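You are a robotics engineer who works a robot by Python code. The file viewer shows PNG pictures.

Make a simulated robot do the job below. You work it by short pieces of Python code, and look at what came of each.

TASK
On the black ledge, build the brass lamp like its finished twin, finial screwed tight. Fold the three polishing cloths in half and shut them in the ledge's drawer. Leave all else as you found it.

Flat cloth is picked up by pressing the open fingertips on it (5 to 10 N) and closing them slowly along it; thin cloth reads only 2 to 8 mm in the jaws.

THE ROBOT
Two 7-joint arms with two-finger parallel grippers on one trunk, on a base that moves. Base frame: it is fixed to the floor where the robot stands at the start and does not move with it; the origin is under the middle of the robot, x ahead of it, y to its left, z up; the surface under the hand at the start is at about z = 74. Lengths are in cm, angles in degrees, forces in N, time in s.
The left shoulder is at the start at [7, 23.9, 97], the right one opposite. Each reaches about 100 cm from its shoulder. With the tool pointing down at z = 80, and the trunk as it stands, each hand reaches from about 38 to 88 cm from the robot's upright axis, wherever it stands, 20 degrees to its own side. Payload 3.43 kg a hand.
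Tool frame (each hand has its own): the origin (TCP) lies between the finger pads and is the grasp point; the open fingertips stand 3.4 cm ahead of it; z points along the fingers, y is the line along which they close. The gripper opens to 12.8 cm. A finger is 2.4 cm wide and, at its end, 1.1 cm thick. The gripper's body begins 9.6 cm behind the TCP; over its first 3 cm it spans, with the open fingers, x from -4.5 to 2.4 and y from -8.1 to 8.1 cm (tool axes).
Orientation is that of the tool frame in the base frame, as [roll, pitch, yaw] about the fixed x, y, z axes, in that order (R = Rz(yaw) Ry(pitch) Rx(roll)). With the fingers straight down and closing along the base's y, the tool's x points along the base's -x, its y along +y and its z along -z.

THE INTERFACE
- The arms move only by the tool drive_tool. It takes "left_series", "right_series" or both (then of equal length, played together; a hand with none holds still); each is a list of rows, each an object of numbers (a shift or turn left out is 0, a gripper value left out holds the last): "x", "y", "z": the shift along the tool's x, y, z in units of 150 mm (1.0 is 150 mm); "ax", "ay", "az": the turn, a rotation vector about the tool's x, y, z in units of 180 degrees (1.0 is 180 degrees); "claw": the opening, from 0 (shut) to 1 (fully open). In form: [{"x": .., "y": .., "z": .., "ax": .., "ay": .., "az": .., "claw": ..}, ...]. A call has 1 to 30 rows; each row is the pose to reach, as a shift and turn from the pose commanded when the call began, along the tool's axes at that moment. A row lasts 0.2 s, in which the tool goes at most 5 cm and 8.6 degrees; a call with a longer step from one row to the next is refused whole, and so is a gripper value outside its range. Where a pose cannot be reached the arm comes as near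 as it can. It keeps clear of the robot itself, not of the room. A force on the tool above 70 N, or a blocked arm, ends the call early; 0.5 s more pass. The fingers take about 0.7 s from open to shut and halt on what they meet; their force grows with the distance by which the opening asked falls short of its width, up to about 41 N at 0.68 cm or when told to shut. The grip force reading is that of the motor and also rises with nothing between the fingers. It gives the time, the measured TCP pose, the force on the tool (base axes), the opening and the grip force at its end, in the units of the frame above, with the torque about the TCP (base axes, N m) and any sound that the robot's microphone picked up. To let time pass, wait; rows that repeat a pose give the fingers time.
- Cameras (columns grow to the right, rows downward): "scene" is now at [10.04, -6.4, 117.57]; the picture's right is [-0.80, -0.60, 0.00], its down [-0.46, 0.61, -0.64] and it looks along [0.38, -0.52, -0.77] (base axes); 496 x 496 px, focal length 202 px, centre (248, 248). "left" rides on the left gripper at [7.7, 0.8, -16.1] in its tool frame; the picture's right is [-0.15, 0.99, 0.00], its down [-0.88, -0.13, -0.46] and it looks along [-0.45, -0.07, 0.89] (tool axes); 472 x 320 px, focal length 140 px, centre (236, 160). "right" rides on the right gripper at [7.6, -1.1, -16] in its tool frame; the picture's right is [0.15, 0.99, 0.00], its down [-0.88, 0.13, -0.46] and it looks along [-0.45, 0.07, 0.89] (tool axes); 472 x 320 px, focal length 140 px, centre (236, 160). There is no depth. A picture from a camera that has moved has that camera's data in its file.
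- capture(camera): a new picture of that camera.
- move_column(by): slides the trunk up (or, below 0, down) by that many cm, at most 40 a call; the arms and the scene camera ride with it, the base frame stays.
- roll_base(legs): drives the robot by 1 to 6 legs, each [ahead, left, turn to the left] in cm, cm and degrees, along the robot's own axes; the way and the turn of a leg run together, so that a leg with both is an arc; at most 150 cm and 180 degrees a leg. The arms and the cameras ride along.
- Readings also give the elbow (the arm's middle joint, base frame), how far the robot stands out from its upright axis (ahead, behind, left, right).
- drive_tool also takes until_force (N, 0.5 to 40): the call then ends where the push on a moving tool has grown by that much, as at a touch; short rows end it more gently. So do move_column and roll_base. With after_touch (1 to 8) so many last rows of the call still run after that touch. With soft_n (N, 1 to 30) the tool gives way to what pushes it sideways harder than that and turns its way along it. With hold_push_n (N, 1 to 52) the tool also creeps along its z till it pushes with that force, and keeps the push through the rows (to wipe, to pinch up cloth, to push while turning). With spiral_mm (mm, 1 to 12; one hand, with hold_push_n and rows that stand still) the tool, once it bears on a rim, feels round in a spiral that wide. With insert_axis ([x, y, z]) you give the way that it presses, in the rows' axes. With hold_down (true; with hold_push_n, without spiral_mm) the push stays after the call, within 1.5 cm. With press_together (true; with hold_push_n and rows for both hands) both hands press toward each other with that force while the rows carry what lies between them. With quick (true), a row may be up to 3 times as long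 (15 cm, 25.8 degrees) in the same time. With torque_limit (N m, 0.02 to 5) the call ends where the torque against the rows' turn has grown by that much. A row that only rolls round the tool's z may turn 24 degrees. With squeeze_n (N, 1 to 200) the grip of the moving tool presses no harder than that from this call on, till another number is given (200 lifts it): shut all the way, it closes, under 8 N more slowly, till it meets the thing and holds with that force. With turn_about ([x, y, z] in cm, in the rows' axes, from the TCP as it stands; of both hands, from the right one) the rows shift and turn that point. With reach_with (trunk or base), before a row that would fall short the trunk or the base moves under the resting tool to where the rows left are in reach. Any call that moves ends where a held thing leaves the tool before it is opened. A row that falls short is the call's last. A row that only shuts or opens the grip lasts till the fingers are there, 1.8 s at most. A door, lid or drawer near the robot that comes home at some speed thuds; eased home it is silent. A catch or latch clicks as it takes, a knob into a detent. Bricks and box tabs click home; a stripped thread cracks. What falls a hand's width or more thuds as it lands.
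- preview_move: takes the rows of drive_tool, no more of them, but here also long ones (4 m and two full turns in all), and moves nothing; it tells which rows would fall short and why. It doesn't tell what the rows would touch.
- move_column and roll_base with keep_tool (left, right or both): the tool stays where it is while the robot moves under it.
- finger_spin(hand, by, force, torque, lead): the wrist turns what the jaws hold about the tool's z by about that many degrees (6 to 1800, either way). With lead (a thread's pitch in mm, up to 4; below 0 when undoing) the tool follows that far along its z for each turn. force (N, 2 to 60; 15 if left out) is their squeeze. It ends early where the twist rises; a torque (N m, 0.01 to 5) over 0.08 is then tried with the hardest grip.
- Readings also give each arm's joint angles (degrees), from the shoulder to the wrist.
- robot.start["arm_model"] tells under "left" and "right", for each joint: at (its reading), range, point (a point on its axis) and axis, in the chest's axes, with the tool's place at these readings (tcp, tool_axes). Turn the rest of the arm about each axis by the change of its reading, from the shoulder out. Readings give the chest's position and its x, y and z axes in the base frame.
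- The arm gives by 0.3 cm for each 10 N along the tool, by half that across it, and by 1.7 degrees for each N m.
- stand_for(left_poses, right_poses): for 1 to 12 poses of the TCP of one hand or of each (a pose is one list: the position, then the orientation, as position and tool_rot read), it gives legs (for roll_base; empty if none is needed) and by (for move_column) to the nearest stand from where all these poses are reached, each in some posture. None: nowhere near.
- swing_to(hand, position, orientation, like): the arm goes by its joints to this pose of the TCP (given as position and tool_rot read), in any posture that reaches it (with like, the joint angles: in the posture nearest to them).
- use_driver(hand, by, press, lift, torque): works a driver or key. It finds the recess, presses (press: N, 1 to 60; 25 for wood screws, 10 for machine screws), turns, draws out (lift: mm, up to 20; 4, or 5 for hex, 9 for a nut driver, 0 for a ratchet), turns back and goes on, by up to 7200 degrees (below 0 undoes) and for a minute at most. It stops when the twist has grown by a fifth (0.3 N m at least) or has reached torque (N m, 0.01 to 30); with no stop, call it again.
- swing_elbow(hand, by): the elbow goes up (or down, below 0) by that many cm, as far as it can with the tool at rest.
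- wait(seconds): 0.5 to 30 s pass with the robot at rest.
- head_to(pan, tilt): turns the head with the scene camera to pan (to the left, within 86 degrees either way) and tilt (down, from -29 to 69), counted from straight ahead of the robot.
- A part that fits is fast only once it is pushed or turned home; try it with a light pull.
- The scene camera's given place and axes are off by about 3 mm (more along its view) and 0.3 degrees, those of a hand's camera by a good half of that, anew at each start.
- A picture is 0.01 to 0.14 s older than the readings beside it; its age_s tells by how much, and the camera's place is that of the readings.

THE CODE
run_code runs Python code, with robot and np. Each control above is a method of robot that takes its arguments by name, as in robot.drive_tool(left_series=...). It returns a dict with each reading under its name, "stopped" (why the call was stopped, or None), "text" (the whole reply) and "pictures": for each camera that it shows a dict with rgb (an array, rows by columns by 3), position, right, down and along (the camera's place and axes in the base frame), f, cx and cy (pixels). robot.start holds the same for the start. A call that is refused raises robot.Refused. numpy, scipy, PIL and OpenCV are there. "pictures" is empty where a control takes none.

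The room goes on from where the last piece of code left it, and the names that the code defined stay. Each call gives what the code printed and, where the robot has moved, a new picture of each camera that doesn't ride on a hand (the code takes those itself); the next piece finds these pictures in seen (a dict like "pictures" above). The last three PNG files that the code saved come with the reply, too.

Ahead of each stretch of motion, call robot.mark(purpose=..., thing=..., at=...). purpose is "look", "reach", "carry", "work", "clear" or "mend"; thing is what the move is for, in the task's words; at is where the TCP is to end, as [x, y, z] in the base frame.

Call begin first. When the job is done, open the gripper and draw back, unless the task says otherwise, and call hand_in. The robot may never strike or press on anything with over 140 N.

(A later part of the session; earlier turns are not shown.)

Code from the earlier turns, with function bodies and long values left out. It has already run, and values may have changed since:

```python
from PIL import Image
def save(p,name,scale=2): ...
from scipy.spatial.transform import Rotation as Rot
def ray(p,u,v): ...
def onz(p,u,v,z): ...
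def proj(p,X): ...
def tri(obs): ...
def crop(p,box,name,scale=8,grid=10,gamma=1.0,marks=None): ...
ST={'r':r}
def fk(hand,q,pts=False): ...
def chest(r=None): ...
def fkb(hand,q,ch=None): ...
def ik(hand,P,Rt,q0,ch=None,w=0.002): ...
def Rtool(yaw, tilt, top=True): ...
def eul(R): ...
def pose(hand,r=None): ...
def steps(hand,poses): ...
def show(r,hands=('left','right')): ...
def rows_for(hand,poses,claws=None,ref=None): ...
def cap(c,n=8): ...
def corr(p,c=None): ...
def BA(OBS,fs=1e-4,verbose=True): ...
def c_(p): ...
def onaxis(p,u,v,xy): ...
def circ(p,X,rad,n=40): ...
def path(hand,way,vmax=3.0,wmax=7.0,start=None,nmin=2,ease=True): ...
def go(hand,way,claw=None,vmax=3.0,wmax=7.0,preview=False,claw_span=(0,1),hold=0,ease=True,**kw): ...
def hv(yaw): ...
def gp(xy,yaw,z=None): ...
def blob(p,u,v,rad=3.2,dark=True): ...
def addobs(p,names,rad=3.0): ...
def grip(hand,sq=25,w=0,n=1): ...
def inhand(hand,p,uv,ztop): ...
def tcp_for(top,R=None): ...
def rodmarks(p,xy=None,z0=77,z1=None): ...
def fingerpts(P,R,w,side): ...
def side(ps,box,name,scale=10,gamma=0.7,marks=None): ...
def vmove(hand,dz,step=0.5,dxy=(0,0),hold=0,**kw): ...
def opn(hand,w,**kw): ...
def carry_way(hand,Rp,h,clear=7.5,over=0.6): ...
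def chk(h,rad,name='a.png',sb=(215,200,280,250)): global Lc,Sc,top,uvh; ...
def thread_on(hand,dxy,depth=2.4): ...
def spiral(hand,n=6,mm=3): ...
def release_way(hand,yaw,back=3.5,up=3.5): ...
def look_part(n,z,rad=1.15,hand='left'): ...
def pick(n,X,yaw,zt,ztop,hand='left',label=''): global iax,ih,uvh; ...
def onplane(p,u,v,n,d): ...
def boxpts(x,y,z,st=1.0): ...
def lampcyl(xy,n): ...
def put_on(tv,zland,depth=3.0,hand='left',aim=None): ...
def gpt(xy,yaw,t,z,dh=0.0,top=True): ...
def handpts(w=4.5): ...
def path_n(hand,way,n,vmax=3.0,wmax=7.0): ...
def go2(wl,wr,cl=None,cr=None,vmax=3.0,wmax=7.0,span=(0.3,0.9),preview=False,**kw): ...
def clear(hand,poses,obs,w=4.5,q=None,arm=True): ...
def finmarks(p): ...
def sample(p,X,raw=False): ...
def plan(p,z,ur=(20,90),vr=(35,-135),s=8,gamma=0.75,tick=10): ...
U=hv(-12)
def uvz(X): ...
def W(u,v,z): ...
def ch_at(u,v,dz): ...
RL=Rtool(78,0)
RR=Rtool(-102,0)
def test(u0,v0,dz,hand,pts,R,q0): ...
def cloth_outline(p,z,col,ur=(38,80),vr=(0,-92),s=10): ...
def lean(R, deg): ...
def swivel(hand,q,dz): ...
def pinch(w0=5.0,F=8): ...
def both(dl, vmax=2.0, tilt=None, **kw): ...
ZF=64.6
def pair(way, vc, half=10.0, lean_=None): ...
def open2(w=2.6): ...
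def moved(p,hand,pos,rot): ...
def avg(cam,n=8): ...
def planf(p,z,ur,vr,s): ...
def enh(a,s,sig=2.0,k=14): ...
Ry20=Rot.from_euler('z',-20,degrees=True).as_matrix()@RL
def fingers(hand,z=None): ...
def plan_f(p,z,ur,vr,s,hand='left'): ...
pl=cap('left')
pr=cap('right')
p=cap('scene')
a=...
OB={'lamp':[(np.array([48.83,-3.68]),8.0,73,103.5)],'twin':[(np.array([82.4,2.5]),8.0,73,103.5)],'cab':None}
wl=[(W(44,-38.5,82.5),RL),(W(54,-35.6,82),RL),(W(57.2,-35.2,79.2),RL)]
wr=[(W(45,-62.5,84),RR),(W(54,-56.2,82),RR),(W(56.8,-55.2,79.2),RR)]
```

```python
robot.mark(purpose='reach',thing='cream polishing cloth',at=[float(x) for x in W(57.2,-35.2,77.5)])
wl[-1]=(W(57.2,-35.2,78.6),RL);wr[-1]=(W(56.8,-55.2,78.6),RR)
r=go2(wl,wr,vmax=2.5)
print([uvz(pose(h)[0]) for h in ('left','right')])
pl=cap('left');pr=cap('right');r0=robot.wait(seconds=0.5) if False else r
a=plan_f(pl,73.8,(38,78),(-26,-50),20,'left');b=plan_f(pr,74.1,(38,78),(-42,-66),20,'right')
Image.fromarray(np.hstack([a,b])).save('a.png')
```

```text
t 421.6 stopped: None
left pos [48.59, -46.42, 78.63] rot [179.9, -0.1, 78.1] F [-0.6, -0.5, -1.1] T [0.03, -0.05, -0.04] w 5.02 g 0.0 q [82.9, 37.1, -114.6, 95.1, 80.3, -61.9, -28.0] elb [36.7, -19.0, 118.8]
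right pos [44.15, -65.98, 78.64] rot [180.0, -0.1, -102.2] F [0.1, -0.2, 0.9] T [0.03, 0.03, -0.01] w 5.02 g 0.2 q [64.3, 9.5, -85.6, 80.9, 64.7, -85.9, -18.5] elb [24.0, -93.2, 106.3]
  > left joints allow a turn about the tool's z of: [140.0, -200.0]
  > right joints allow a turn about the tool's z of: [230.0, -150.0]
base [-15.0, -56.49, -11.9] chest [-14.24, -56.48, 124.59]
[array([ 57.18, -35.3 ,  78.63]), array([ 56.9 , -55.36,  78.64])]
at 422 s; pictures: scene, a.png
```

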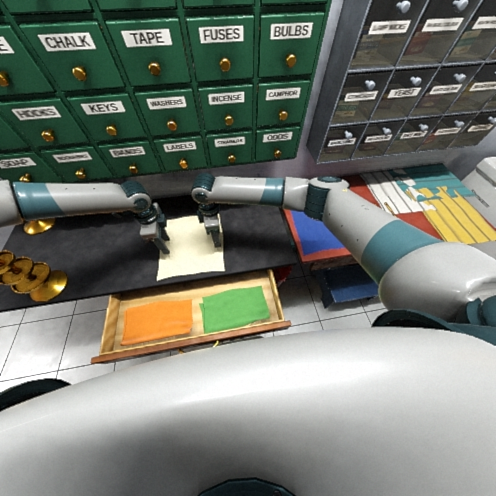

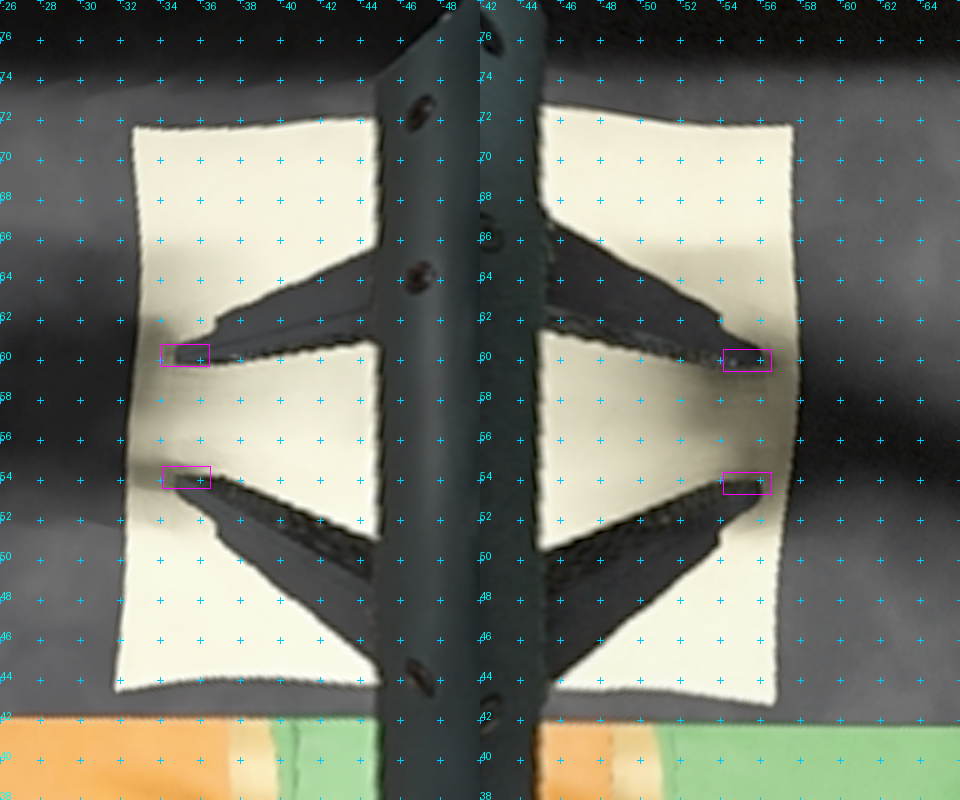

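```python
rows=[{'x':0.0}]*12+[{'claw':w/12.8} for w in (4.5,4.0,3.4,2.8,2.2,1.6,1.0,0.4,0,0,0)]
r=robot.drive_tool(left_series=rows,right_series=rows,hold_push_n=9);show(r)
print([uvz(pose(h)[0]) for h in ('left','right')])
pl=cap('left');pr=cap('right')
a=plan_f(pl,73.8,(38,78),(-26,-50),20,'left');b=plan_f(pr,74.1,(38,78),(-42,-66),20,'right')
Image.fromarray(np.hstack([a,b])).save('a.png')
```

```text
t 425.3 stopped: stopped in row 14 (left hand): the held thing left the tool; the commanded pose is now the measured one
left pos [48.73, -46.43, 77.52] rot [-179.9, -0.3, 78.2] F [-1.3, -0.3, -0.1] T [0.0, -0.12, -0.03] w 4.15 g 3.5 q [81.7, 36.4, -114.3, 93.6, 80.1, -61.7, -28.5] elb [36.7, -19.5, 118.0]
right pos [44.17, -65.96, 77.6] rot [179.9, -0.3, -102.4] F [1.1, -0.1, 1.8] T [0.08, 0.25, -0.01] w 4.29 g 0.0 q [63.6, 9.0, -85.9, 79.6, 64.1, -85.4, -19.0] elb [23.9, -92.8, 105.7]
  > left joints allow a turn about the tool's z of: [140.0, -200.0]
  > right joints allow a turn about the tool's z of: [230.0, -150.0]
  > stopped in row 14 (left hand): the held thing left the tool; the commanded pose is now the measured one
base [-15.0, -56.49, -11.9] chest [-14.27, -56.46, 124.56]
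[array([ 57.32, -35.28,  77.52]), array([ 56.92, -55.34,  77.6 ])]
at 426 s; pictures: scene, a.png
```

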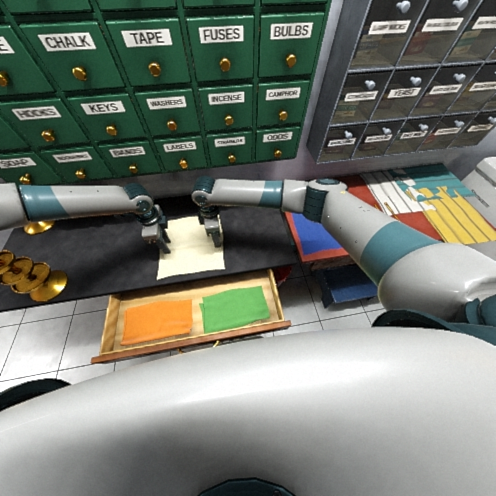

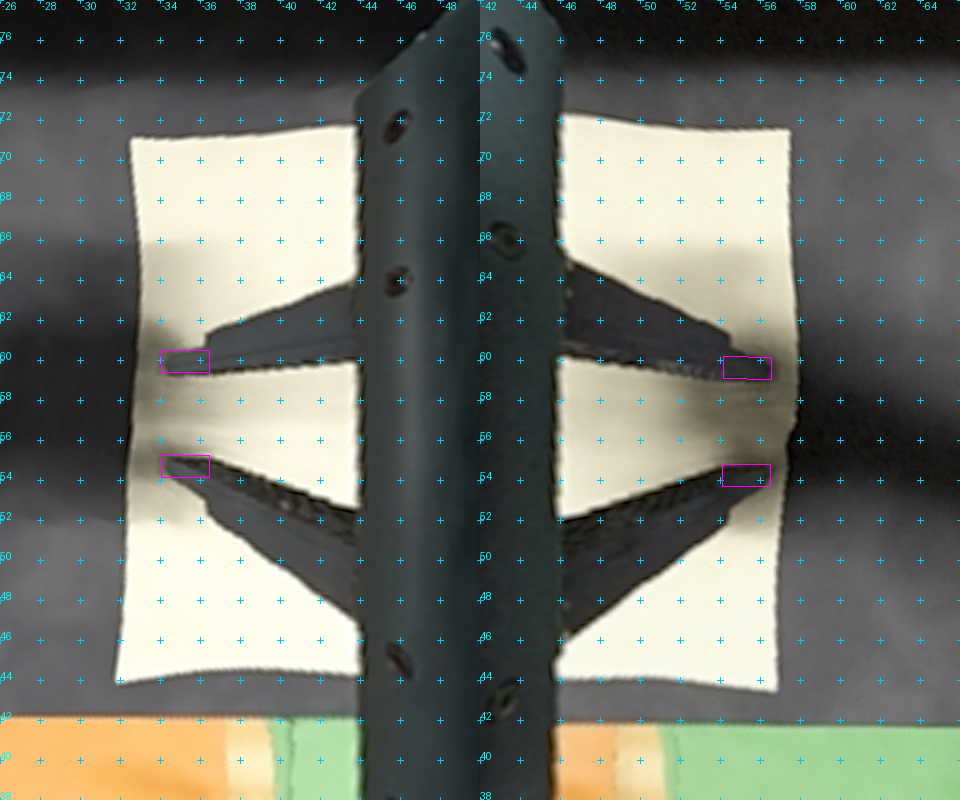

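```python
rows=[{'x':0.0}]*4+[{'claw':w/12.8} for w in (3.4,2.6,1.8,1.0,0,0,0)]
r=robot.drive_tool(left_series=rows,right_series=rows,hold_push_n=8);show(r)
print([uvz(pose(h)[0]) for h in ('left','right')])
pl=cap('left');pr=cap('right')
a=plan_f(pl,73.8,(38,78),(-26,-50),20,'left');b=plan_f(pr,74.1,(38,78),(-42,-66),20,'right')
Image.fromarray(np.hstack([a,b])).save('a.png')
```

```text
t 427.7 stopped: stopped in row 6 (left hand): the held thing left the tool; the commanded pose is now the measured one
left pos [48.78, -46.49, 77.51] rot [-179.9, -0.3, 78.2] F [-1.9, 0.3, 1.8] T [0.06, -0.07, -0.03] w 2.61 g 0.1 q [81.5, 36.4, -114.1, 93.4, 80.1, -61.8, -28.7] elb [36.7, -19.5, 117.9]
right pos [44.19, -65.98, 77.59] rot [179.9, -0.2, -102.4] F [-0.6, 0.2, 2.5] T [0.02, 0.03, -0.01] w 2.93 g 0.0 q [63.5, 9.0, -85.7, 79.5, 64.1, -85.3, -19.1] elb [23.8, -92.9, 105.7]
  > left joints allow a turn about the tool's z of: [140.0, -200.0]
  > right joints allow a turn about the tool's z of: [230.0, -150.0]
  > stopped in row 6 (left hand): the held thing left the tool; the commanded pose is now the measured one
base [-15.01, -56.49, -11.9] chest [-14.28, -56.47, 124.56]
[array([ 57.38, -35.33,  77.51]), array([ 56.94, -55.35,  77.59])]
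at 428 s; pictures: scene, a.png
```

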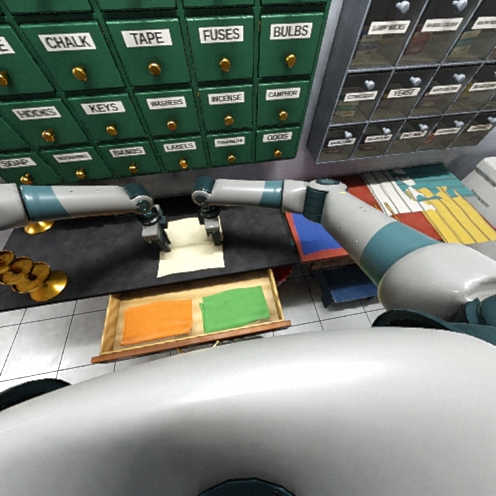

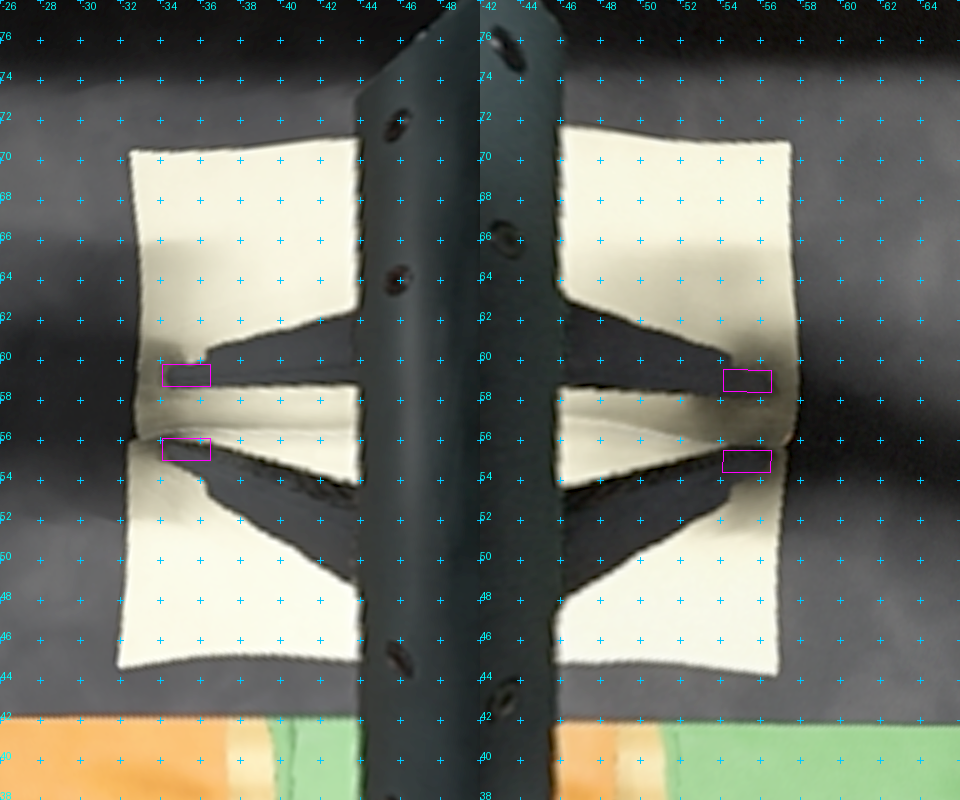

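```python
rows=[{'x':0.0}]*2+[{'claw':w/12.8} for w in (1.6,0.6,0,0,0)]
r=robot.drive_tool(left_series=rows,right_series=rows,hold_push_n=6);show(r)
print([uvz(pose(h)[0]) for h in ('left','right')])
pl=cap('left');pr=cap('right')
a=plan_f(pl,73.8,(38,78),(-26,-50),20,'left');b=plan_f(pr,74.1,(38,78),(-42,-66),20,'right')
Image.fromarray(np.hstack([a,b])).save('a.png')
```

```text
t 434.5 stopped: None
left pos [48.65, -46.48, 77.5] rot [-179.9, -0.2, 78.1] F [-3.4, 0.2, 6.3] T [0.02, 0.04, -0.03] w 0.64 g 4.5 q [81.3, 36.4, -114.0, 93.4, 80.0, -61.8, -28.7] elb [36.7, -19.5, 117.8]
right pos [44.07, -65.89, 77.58] rot [179.8, -0.5, -102.4] F [-0.5, 0.0, 5.8] T [-0.04, 0.19, -0.01] w 0.72 g 5.3 q [63.4, 8.8, -85.7, 79.2, 64.0, -85.6, -19.2] elb [23.9, -92.7, 105.6]
  > left joints allow a turn about the tool's z of: [140.0, -200.0]
  > right joints allow a turn about the tool's z of: [230.0, -150.0]
base [-15.0, -56.49, -11.9] chest [-14.42, -56.48, 124.59]
[array([ 57.25, -35.35,  77.5 ]), array([ 56.81, -55.29,  77.58])]
at 435 s; pictures: scene, a.png
```

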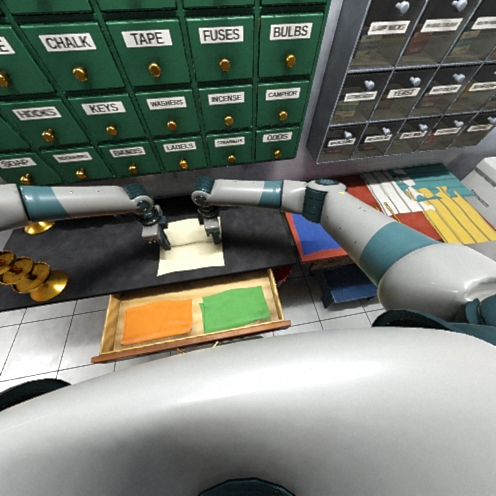

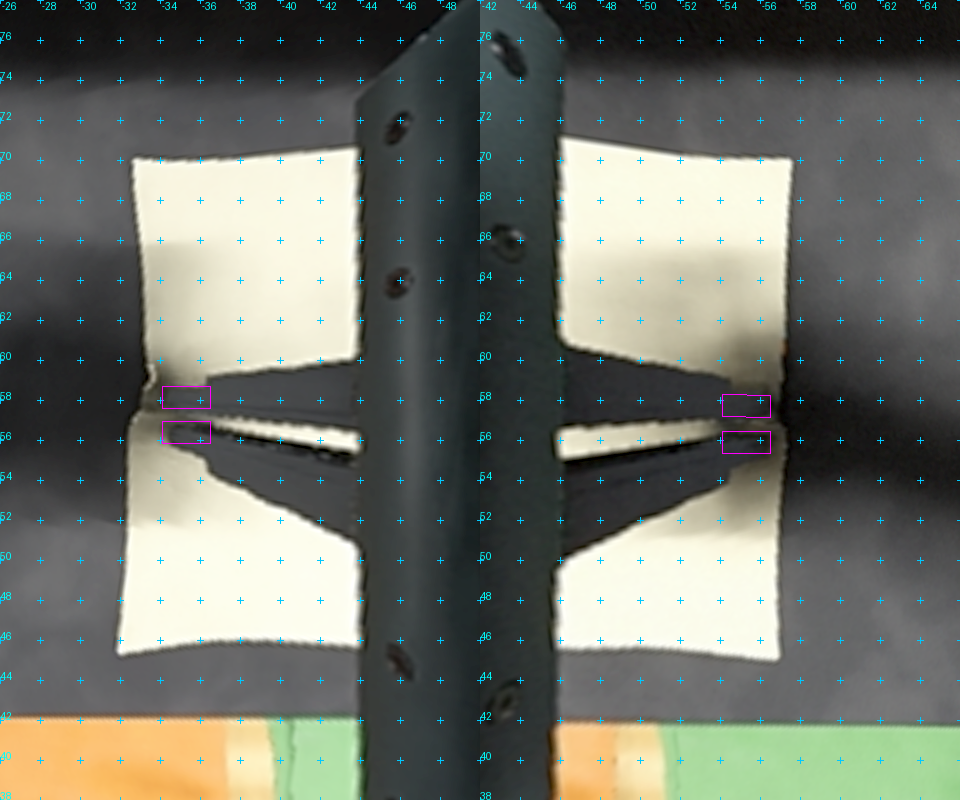

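```python
print(r['text'])
rows=[{'claw':0.0}]*2
r=robot.drive_tool(left_series=rows,right_series=rows,squeeze_n=200);show(r)
print([uvz(pose(h)[0]) for h in ('left','right')])
pl=cap('left');pr=cap('right')
a=plan_f(pl,73.8,(38,78),(-26,-50),20,'left');b=plan_f(pr,74.1,(38,78),(-42,-66),20,'right')
Image.fromarray(np.hstack([a,b])).save('a.png')
```

```text
time: 434.5
left_position: [48.65, -46.48, 77.5]
left_tool_rot: [-179.9, -0.2, 78.1]
left_contact_force: [-3.4, 0.2, 6.3]
left_mean force: [-3.19, -0.2, 5.92]
left_wrist_torque: [0.02, 0.04, -0.03]
left_width: 0.64
left_grip_force: 4.5
left_joint angles: [81.3, 36.4, -114.0, 93.4, 80.0, -61.8, -28.7]
left_elbow: [36.7, -19.5, 117.8]
right_position: [44.07, -65.89, 77.58]
right_tool_rot: [179.8, -0.5, -102.4]
right_contact_force: [-0.5, 0.0, 5.8]
right_mean force: [-0.83, -0.22, 5.81]
right_wrist_torque: [-0.04, 0.19, -0.01]
right_width: 0.72
right_grip_force: 5.3
right_joint angles: [63.4, 8.8, -85.7, 79.2, 64.0, -85.6, -19.2]
right_elbow: [23.9, -92.7, 105.6]
left joints allow a turn about the tool's z of: [140.0, -200.0]
right joints allow a turn about the tool's z of: [230.0, -150.0]
trunk travel left (down, up): [-72.6, 21.4]
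robot x, y, heading: [-15.0, -56.49, -11.9]
stands out: [66.0, 30.0, 56.0, 34.0]
chest position: [-14.42, -56.48, 124.59]
chest axes: [[0.9778, -0.2096, -0.0031], [0.2096, 0.9778, -0.0007], [0.0032, 0.0, 1.0]]
head pan, tilt: [-10.0, 58.1]
t 435.0 stopped: None
left pos [48.65, -46.48, 77.5] rot [-179.9, -0.2, 78.1] F [-3.2, 0.1, 6.6] T [0.02, 0.04, -0.03] w 0.64 g 4.4 q [81.3, 36.4, -114.0, 93.3, 80.0, -61.8, -28.7] elb [36.7, -19.5, 117.8]
right pos [44.07, -65.89, 77.58] rot [179.8, -0.5, -102.4] F [-0.5, 0.0, 7.4] T [-0.03, 0.21, -0.02] w 0.72 g 5.6 q [63.4, 8.8, -85.7, 79.2, 64.0, -85.6, -19.2] elb [23.9, -92.7, 105.6]
  > left joints allow a turn about the tool's z of: [140.0, -200.0]
  > right joints allow a turn about the tool's z of: [230.0, -150.0]
base [-15.0, -56.49, -11.9] chest [-14.44, -56.47, 124.6]
[array([ 57.25, -35.35,  77.5 ]), array([ 56.81, -55.29,  77.58])]
at 435 s; pictures: scene, a.png
```

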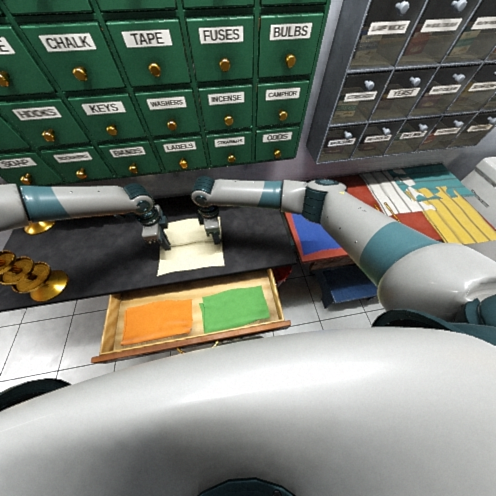

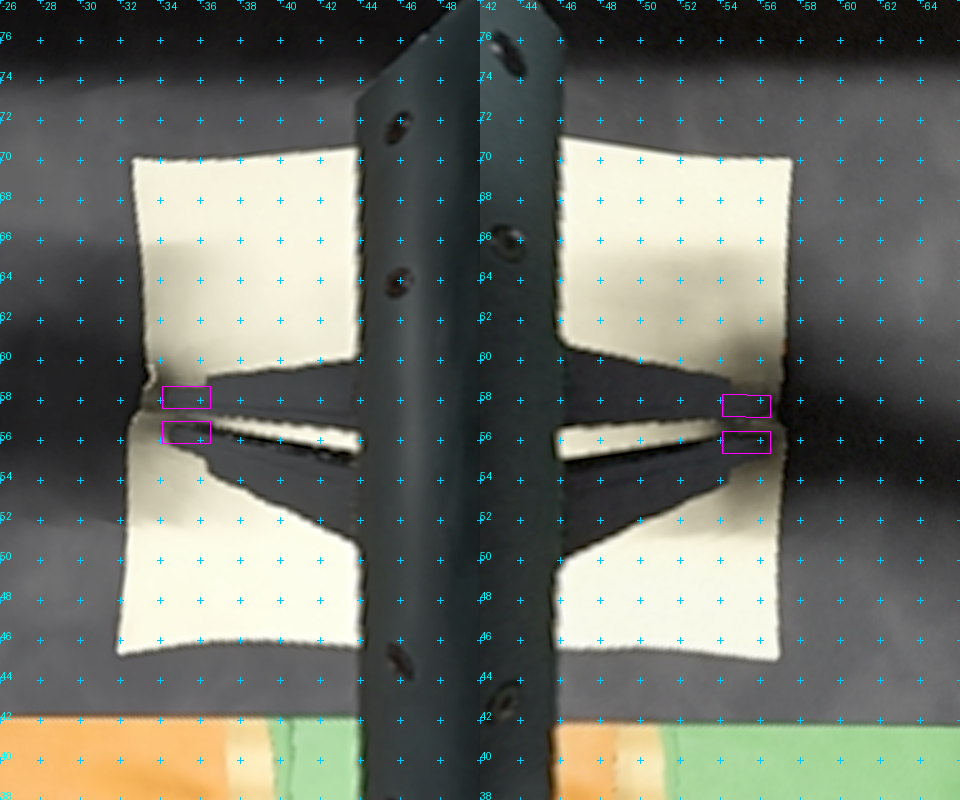

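```python
rows=[{'claw':1.1/12.8},{'claw':0.0},{'claw':0.0}]
r=robot.drive_tool(left_series=rows,right_series=rows);show(r)
print([uvz(pose(h)[0]) for h in ('left','right')])
pl=cap('left');pr=cap('right')
a=plan_f(pl,73.8,(38,78),(-26,-50),20,'left');b=plan_f(pr,74.1,(38,78),(-42,-66),20,'right')
Image.fromarray(np.hstack([a,b])).save('a.png')
```

```text
t 442.2 stopped: None
left pos [48.64, -46.53, 77.54] rot [-179.8, -0.1, 78.2] F [-0.5, -0.5, -0.4] T [0.0, -0.11, -0.04] w 0.26 g 8.9 q [81.4, 36.6, -113.9, 93.7, 80.0, -61.9, -28.6] elb [36.7, -19.4, 117.9]
right pos [44.11, -65.81, 77.7] rot [179.6, -0.6, -102.3] F [0.1, -0.8, 1.0] T [0.17, 0.03, -0.01] w 0.26 g 7.1 q [63.5, 8.7, -85.6, 79.4, 64.1, -86.0, -19.1] elb [23.9, -92.6, 105.7]
  > left joints allow a turn about the tool's z of: [140.0, -200.0]
  > right joints allow a turn about the tool's z of: [230.0, -150.0]
base [-15.0, -56.49, -11.9] chest [-14.24, -56.48, 124.59]
[array([ 57.25, -35.4 ,  77.54]), array([ 56.83, -55.2 ,  77.7 ])]
at 442 s; pictures: scene, a.png
```

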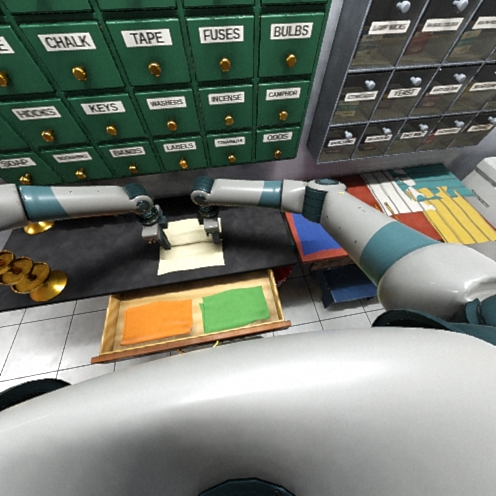

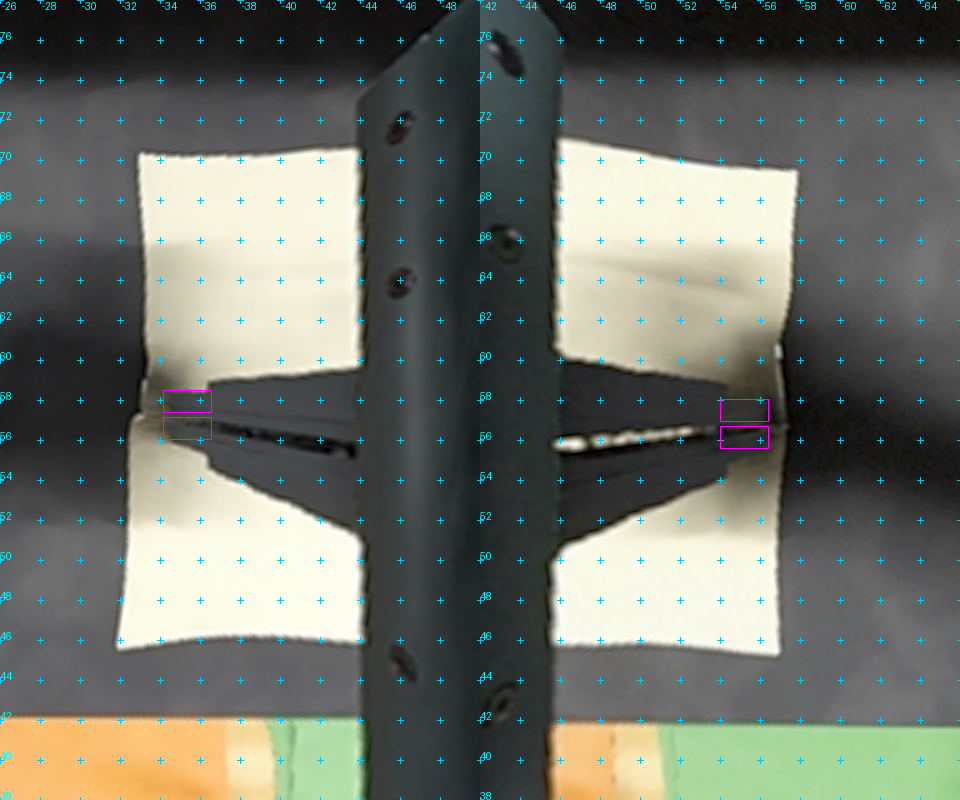

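```python
robot.mark(purpose='work',thing='fold the cream polishing cloth',at=[float(x) for x in W(55,-35.4,93)])
r=both([(0,0,4),(-0.8,0,10),(-2.2,0,15.5)],vmax=1.3)
print([uvz(pose(h)[0]) for h in ('left','right')])
p=cap('scene');crop(p,(110,150,270,310),'s.png',5)
pl=cap('left');pr=cap('right')
side([pl,pr],(120,30,360,220),'a.png',4)
```

```text
t 445.8 stopped: None
left pos [46.52, -46.07, 92.71] rot [179.7, -0.3, 78.1] F [-0.1, -1.2, -1.4] T [0.07, 0.03, -0.05] w 0.26 g 9.2 q [94.9, 42.5, -109.8, 108.0, 87.7, -73.4, -24.5] elb [35.5, -15.5, 126.4]
right pos [41.86, -65.55, 92.75] rot [-179.8, 0.3, -102.3] F [1.0, -0.1, -0.1] T [0.14, 0.17, -0.02] w 0.26 g 6.5 q [72.8, 11.9, -79.1, 94.7, 73.3, -97.9, -9.8] elb [25.8, -95.5, 112.7]
  > left joints allow a turn about the tool's z of: [140.0, -190.0]
  > right joints allow a turn about the tool's z of: [190.0, -160.0]
base [-15.0, -56.49, -11.9] chest [-14.24, -56.47, 124.62]
[array([ 55.08, -35.39,  92.71]), array([ 54.57, -55.41,  92.75])]
at 448 s; pictures: scene, s.png, a.png
```

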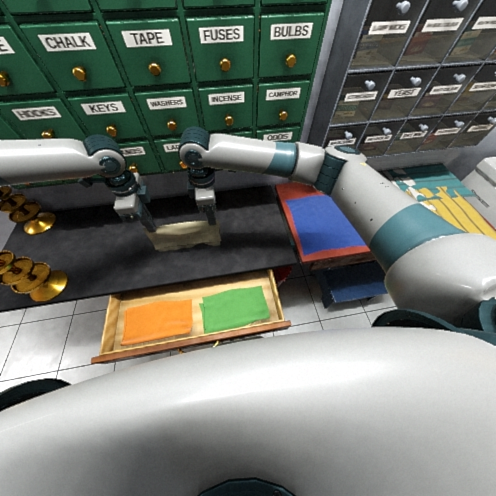

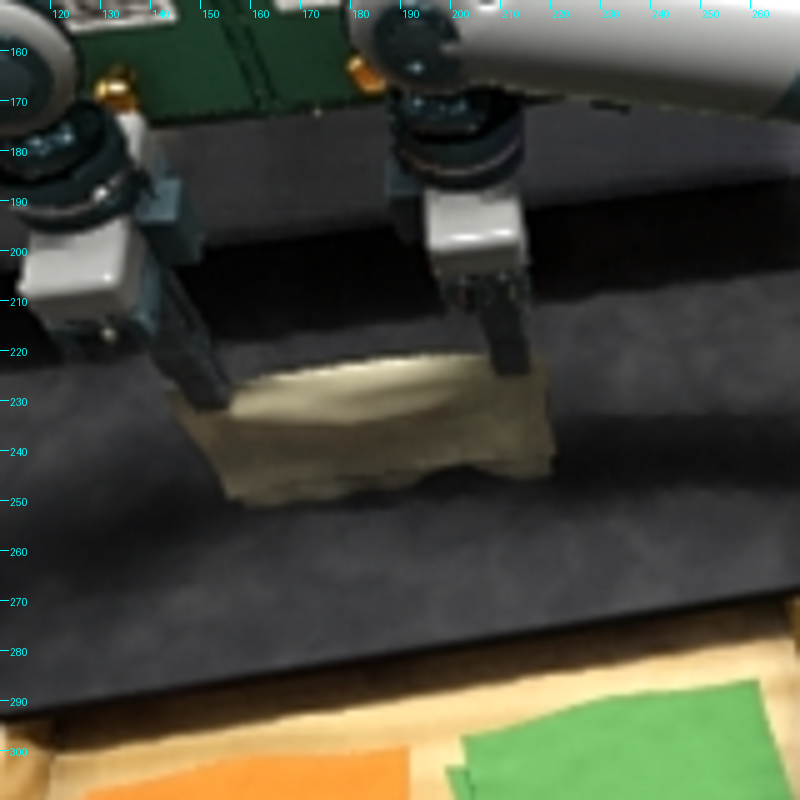

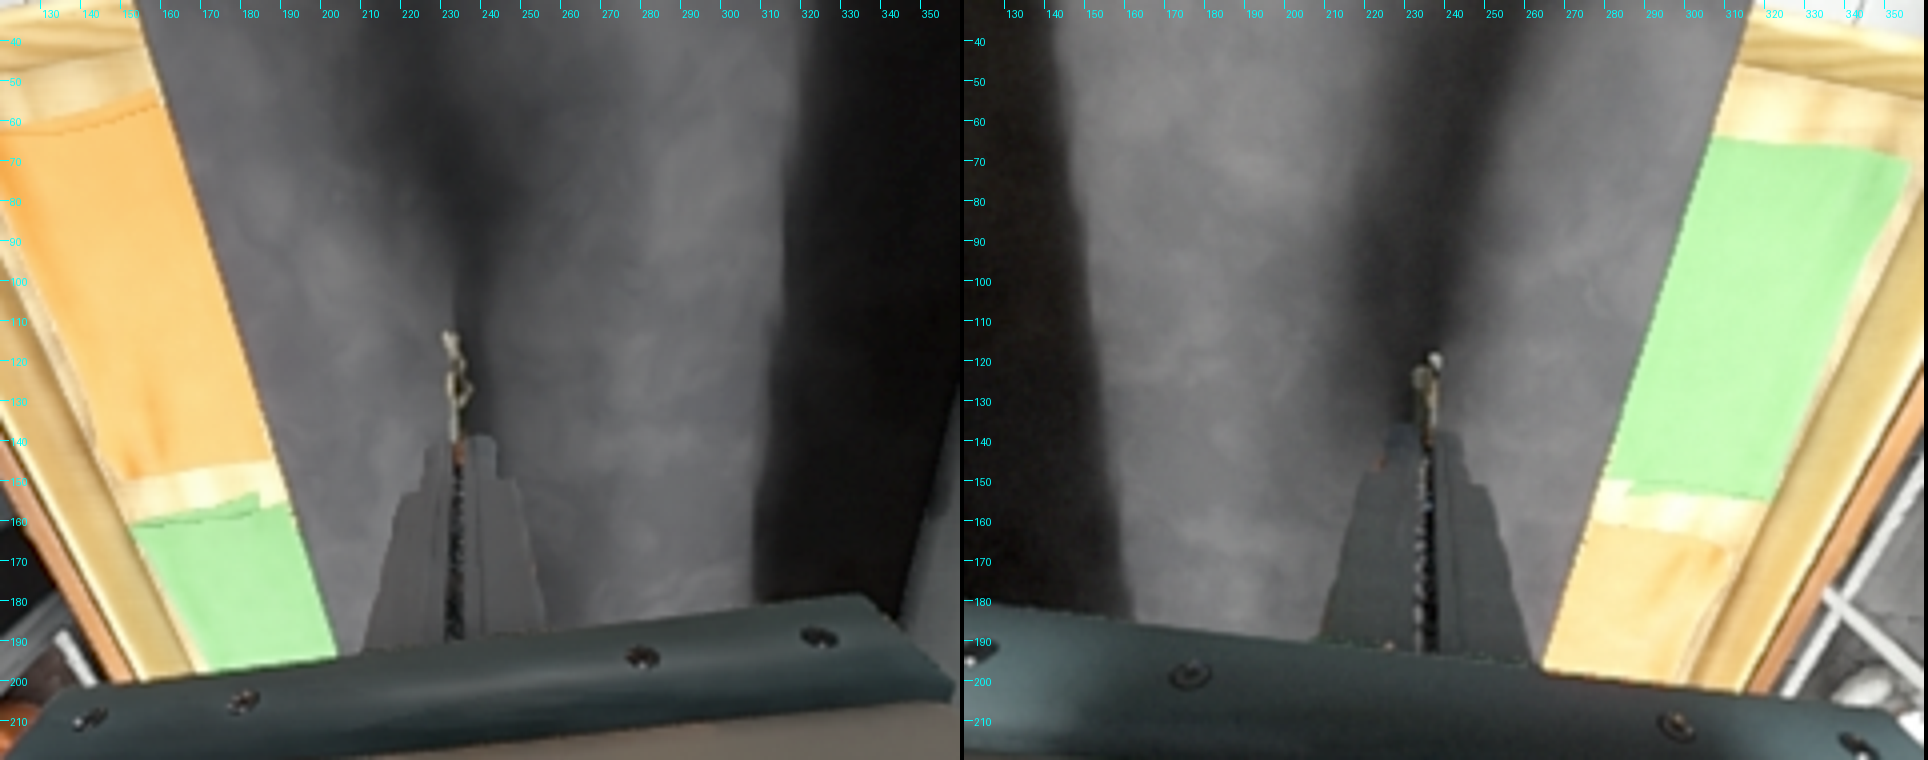

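```python
a_=avg('scene',6);a_['rgb']=a_['rgb'].astype(np.uint8);crop(a_,(135,210,235,265),'s.png',12,gamma=0.6)
def onU(p,u,v,Uc):
    d=ray(p,u,v);t=(Uc-np.dot(p['position'],U))/np.dot(d,U);return uvz(p['position']+t*d)
for px in ((155,249),(159,251),(180,249),(203,243),(220,245),(220,241)): print(px,onU(a_,*px,54.8))
vc=-58.0;hf=9.97
w3=[(48,8.5,93),(39,2.5,92),(30,0,88.5),(26.2,0,ZF+3.4+17.0)];l3=[0,-2,-8,-10]
wl,wr=pair(w3,vc,half=hf,lean_=l3);go2(wl,wr,vmax=1.8,preview=True)
```

```text
(155, 249) [ 54.8  -32.03  79.24]
(159, 251) [ 54.8  -32.87  77.52]
(180, 249) [ 54.8  -40.6   76.78]
(203, 243) [ 54.8  -49.87  78.59]
(220, 245) [ 54.8  -56.11  75.44]
(220, 241) [ 54.8  -56.44  78.26]
22 every row is in reach
at 448 s; pictures: scene, s.png
```

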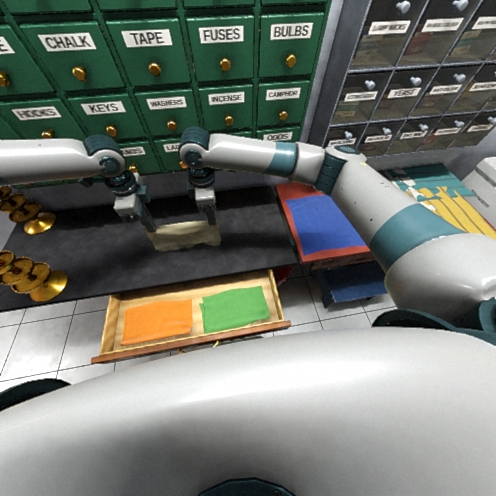

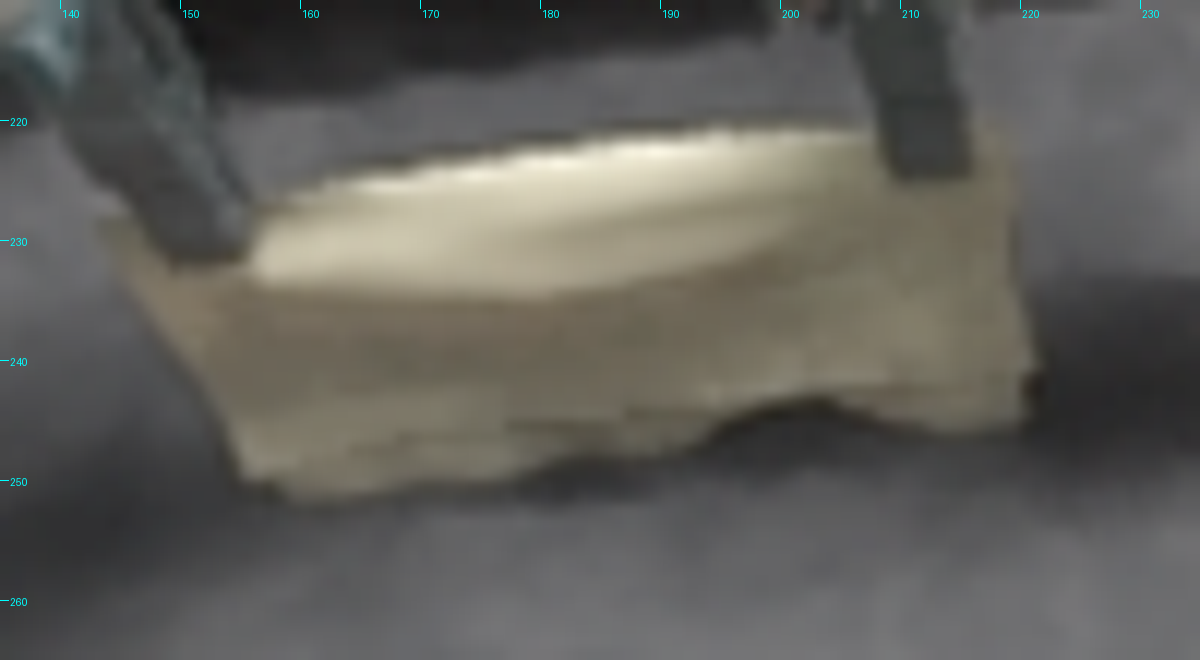

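```python
robot.mark(purpose='carry',thing='cream polishing cloth',at=[float(x) for x in W(38,vc+hf,69.1)])
w3=[(48,8.5,93),(39,2.5,92),(30,0,88.5),(25.8,0,ZF+3.4+16.8)];l3=[0,-2,-8,-10]
wl,wr=pair(w3,vc,half=hf,lean_=l3);go2(wl,wr,vmax=1.7,preview=True)
r=go2(wl,wr,vmax=1.7)
print([uvz(pose(h)[0]) for h in ('left','right')])
p=cap('scene');crop(p,(150,220,330,400),'s.png',5)
pl=cap('left');pr=cap('right')
side([pl,pr],(120,30,360,220),'a.png',4)
w4=[(26.6,0,ZF+3.4+15.0),(28.7,0,ZF+3.4+13.0),(31.5,0,ZF+3.4+9.9),(34.8,0,ZF+3.4+5.6),(37.4,0,ZF+3.4+2.1),(38.1,0,ZF+3.4+1.1)];l4=[-9,-7,-4,-1,0,0]
go2(*pair(w4,vc,half=hf,lean_=l4),vmax=1.2,preview=True)
```

```text
23 every row is in reach
t 453.6 stopped: None
left pos [15.22, -52.24, 84.82] rot [-169.9, 0.0, 77.8] F [-0.6, -0.9, -1.3] T [-0.02, -0.02, -0.05] w 0.26 g 8.8 q [79.7, 26.5, -115.1, 140.9, 69.7, -74.7, 27.1] elb [38.4, -26.5, 116.0]
right pos [11.22, -71.93, 84.66] rot [170.1, 0.2, -101.9] F [1.4, 0.2, 0.6] T [0.07, 0.21, -0.02] w 0.26 g 6.6 q [57.7, 29.9, -90.6, 140.1, 68.2, -97.1, 18.7] elb [15.2, -106.3, 103.7]
  > left joints allow a turn about the tool's z of: [220.0, -160.0]
  > right joints allow a turn about the tool's z of: [160.0, -200.0]
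base [-15.0, -56.49, -11.9] chest [-14.4, -56.57, 124.39]
[array([ 25.75, -47.93,  84.82]), array([ 25.93, -68.03,  84.66])]
19 every row is in reach
at 454 s; pictures: scene, s.png, a.png
```

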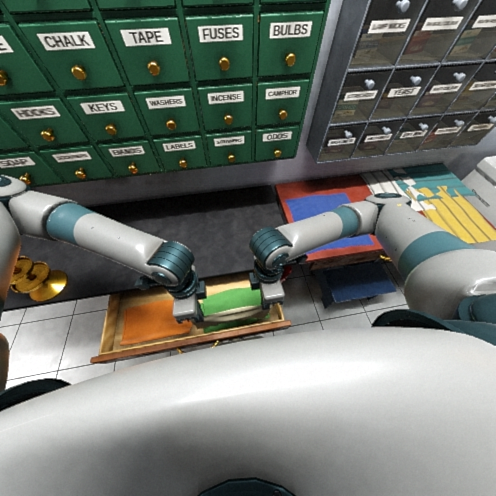

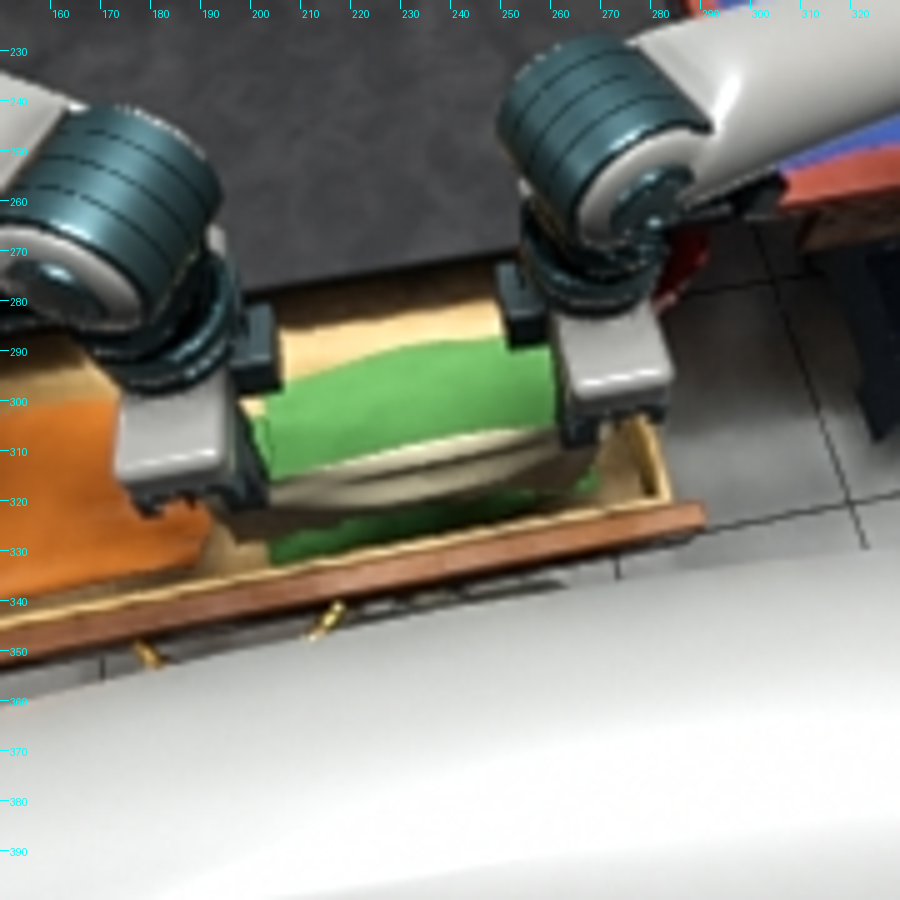

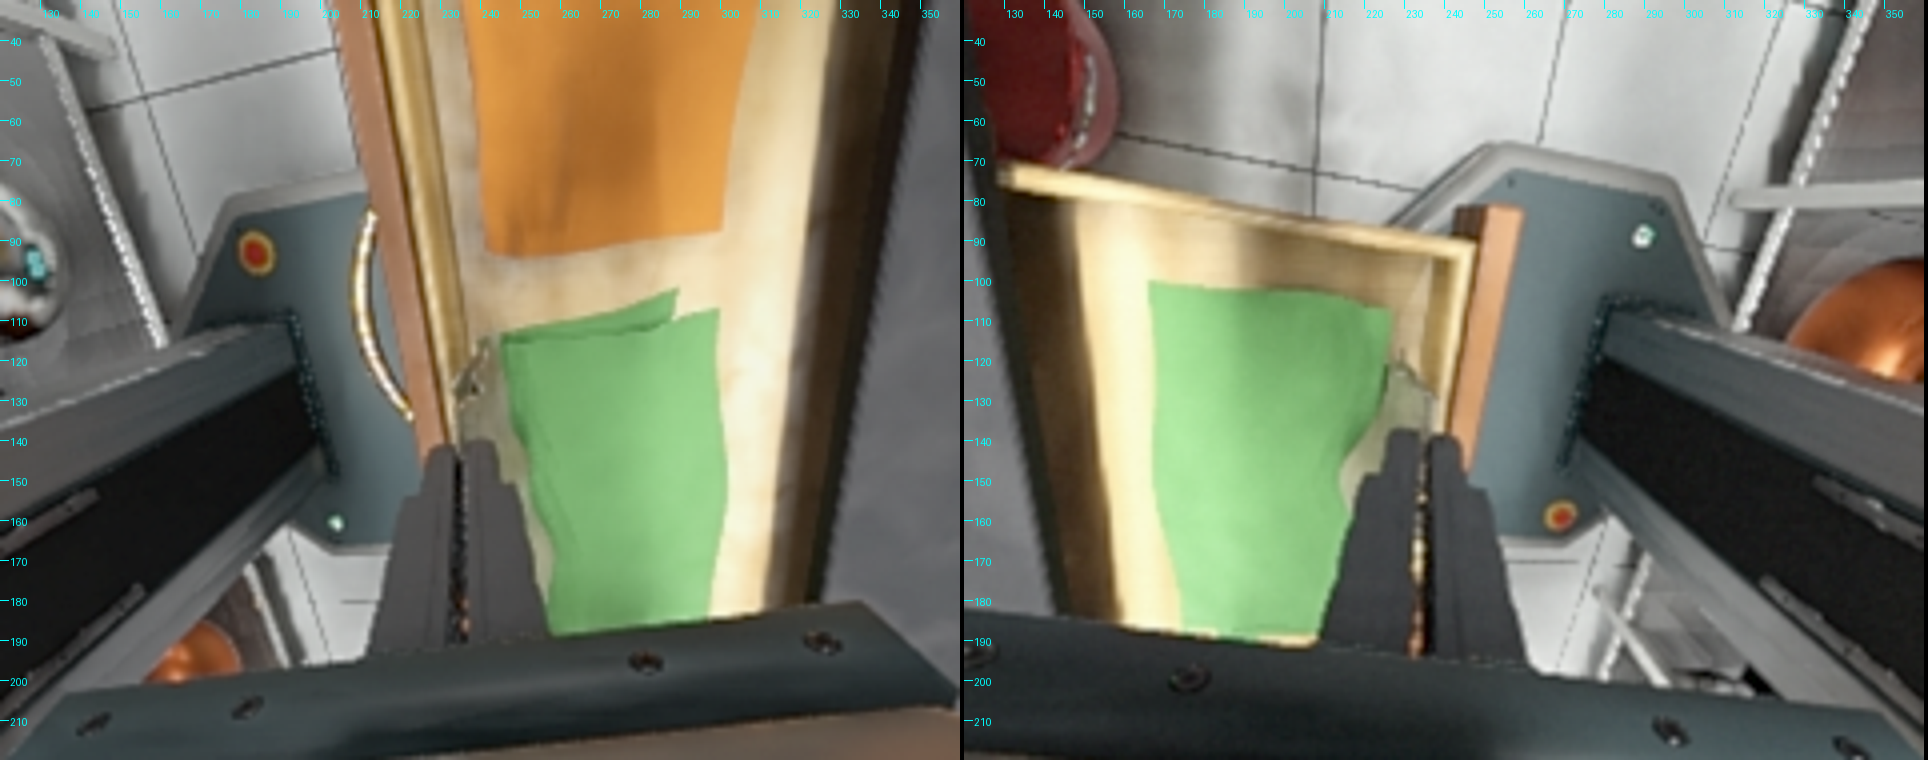

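```python
a=plan_f(pl,68.7,(18,40),(-40,-66),30,'left');b=plan_f(pr,68.9,(18,40),(-52,-78),30,'right')
Image.fromarray(np.hstack([a,b])).save('a.png')
```

```text
at 454 s; pictures: a.png
```

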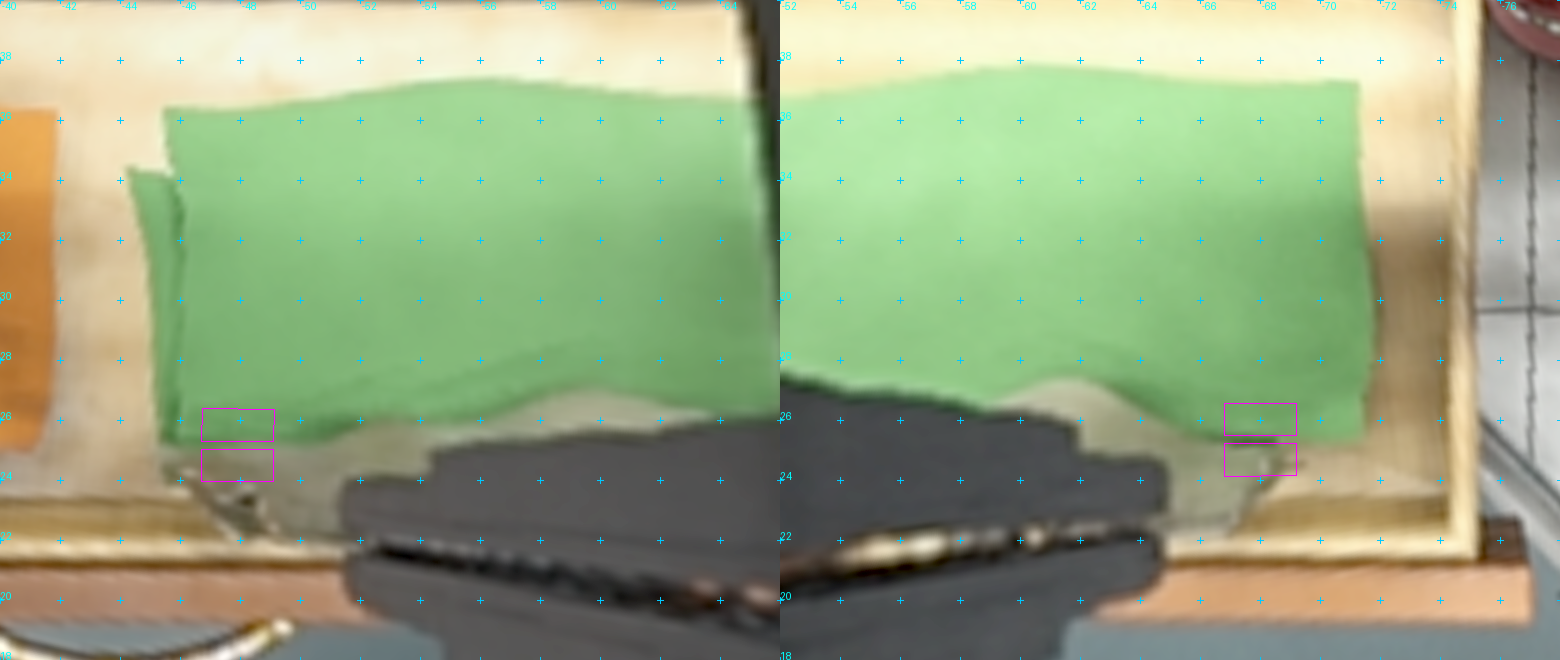

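```python
H=ZF+3.4
w4=[(26.1,0,H+15.0),(27.8,0,H+13.7),(29.8,0,H+12.2),(32.2,0,H+9.8),(35.3,0,H+5.8),(37.5,0,H+2.2),(38.2,0,H+1.1)];l4=[-9.5,-8,-6,-4,-1,0,0]
go2(*pair(w4,vc,half=hf,lean_=l4),vmax=1.1,preview=True)
r=go2(*pair(w4,vc,half=hf,lean_=l4),vmax=1.1)
print([uvz(pose(h)[0]) for h in ('left','right')])
p=cap('scene');crop(p,(150,220,330,400),'s.png',5)
pl=cap('left');pr=cap('right')
a=plan_f(pl,65,(20,44),(-38,-62),30,'left');b=plan_f(pr,65.3,(20,44),(-54,-78),30,'right')
Image.fromarray(np.hstack([a,b])).save('a.png')
side([pl,pr],(120,50,360,220),'b.png',4)
```

```text
21 every row is in reach
t 459.0 stopped: None
left pos [27.42, -54.86, 69.09] rot [180.0, 0.1, 78.0] F [-0.7, -0.5, -0.7] T [0.0, -0.1, -0.01] w 0.26 g 8.7 q [70.2, 25.3, -121.5, 113.2, 54.0, -63.5, 11.9] elb [36.5, -26.9, 109.6]
right pos [23.21, -74.42, 69.09] rot [179.9, -0.1, -101.9] F [0.9, -0.5, 0.9] T [0.09, 0.19, -0.01] w 0.26 g 6.9 q [51.6, 29.7, -96.5, 112.6, 48.7, -81.0, -1.9] elb [12.7, -105.7, 100.3]
  > left joints allow a turn about the tool's z of: [200.0, -250.0]
  > right joints allow a turn about the tool's z of: [250.0, -200.0]
base [-15.0, -56.49, -11.9] chest [-14.37, -56.59, 124.63]
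[array([ 38.23, -47.96,  69.09]), array([ 38.18, -67.97,  69.09])]
at 459 s; pictures: scene, s.png, a.png, b.png
```

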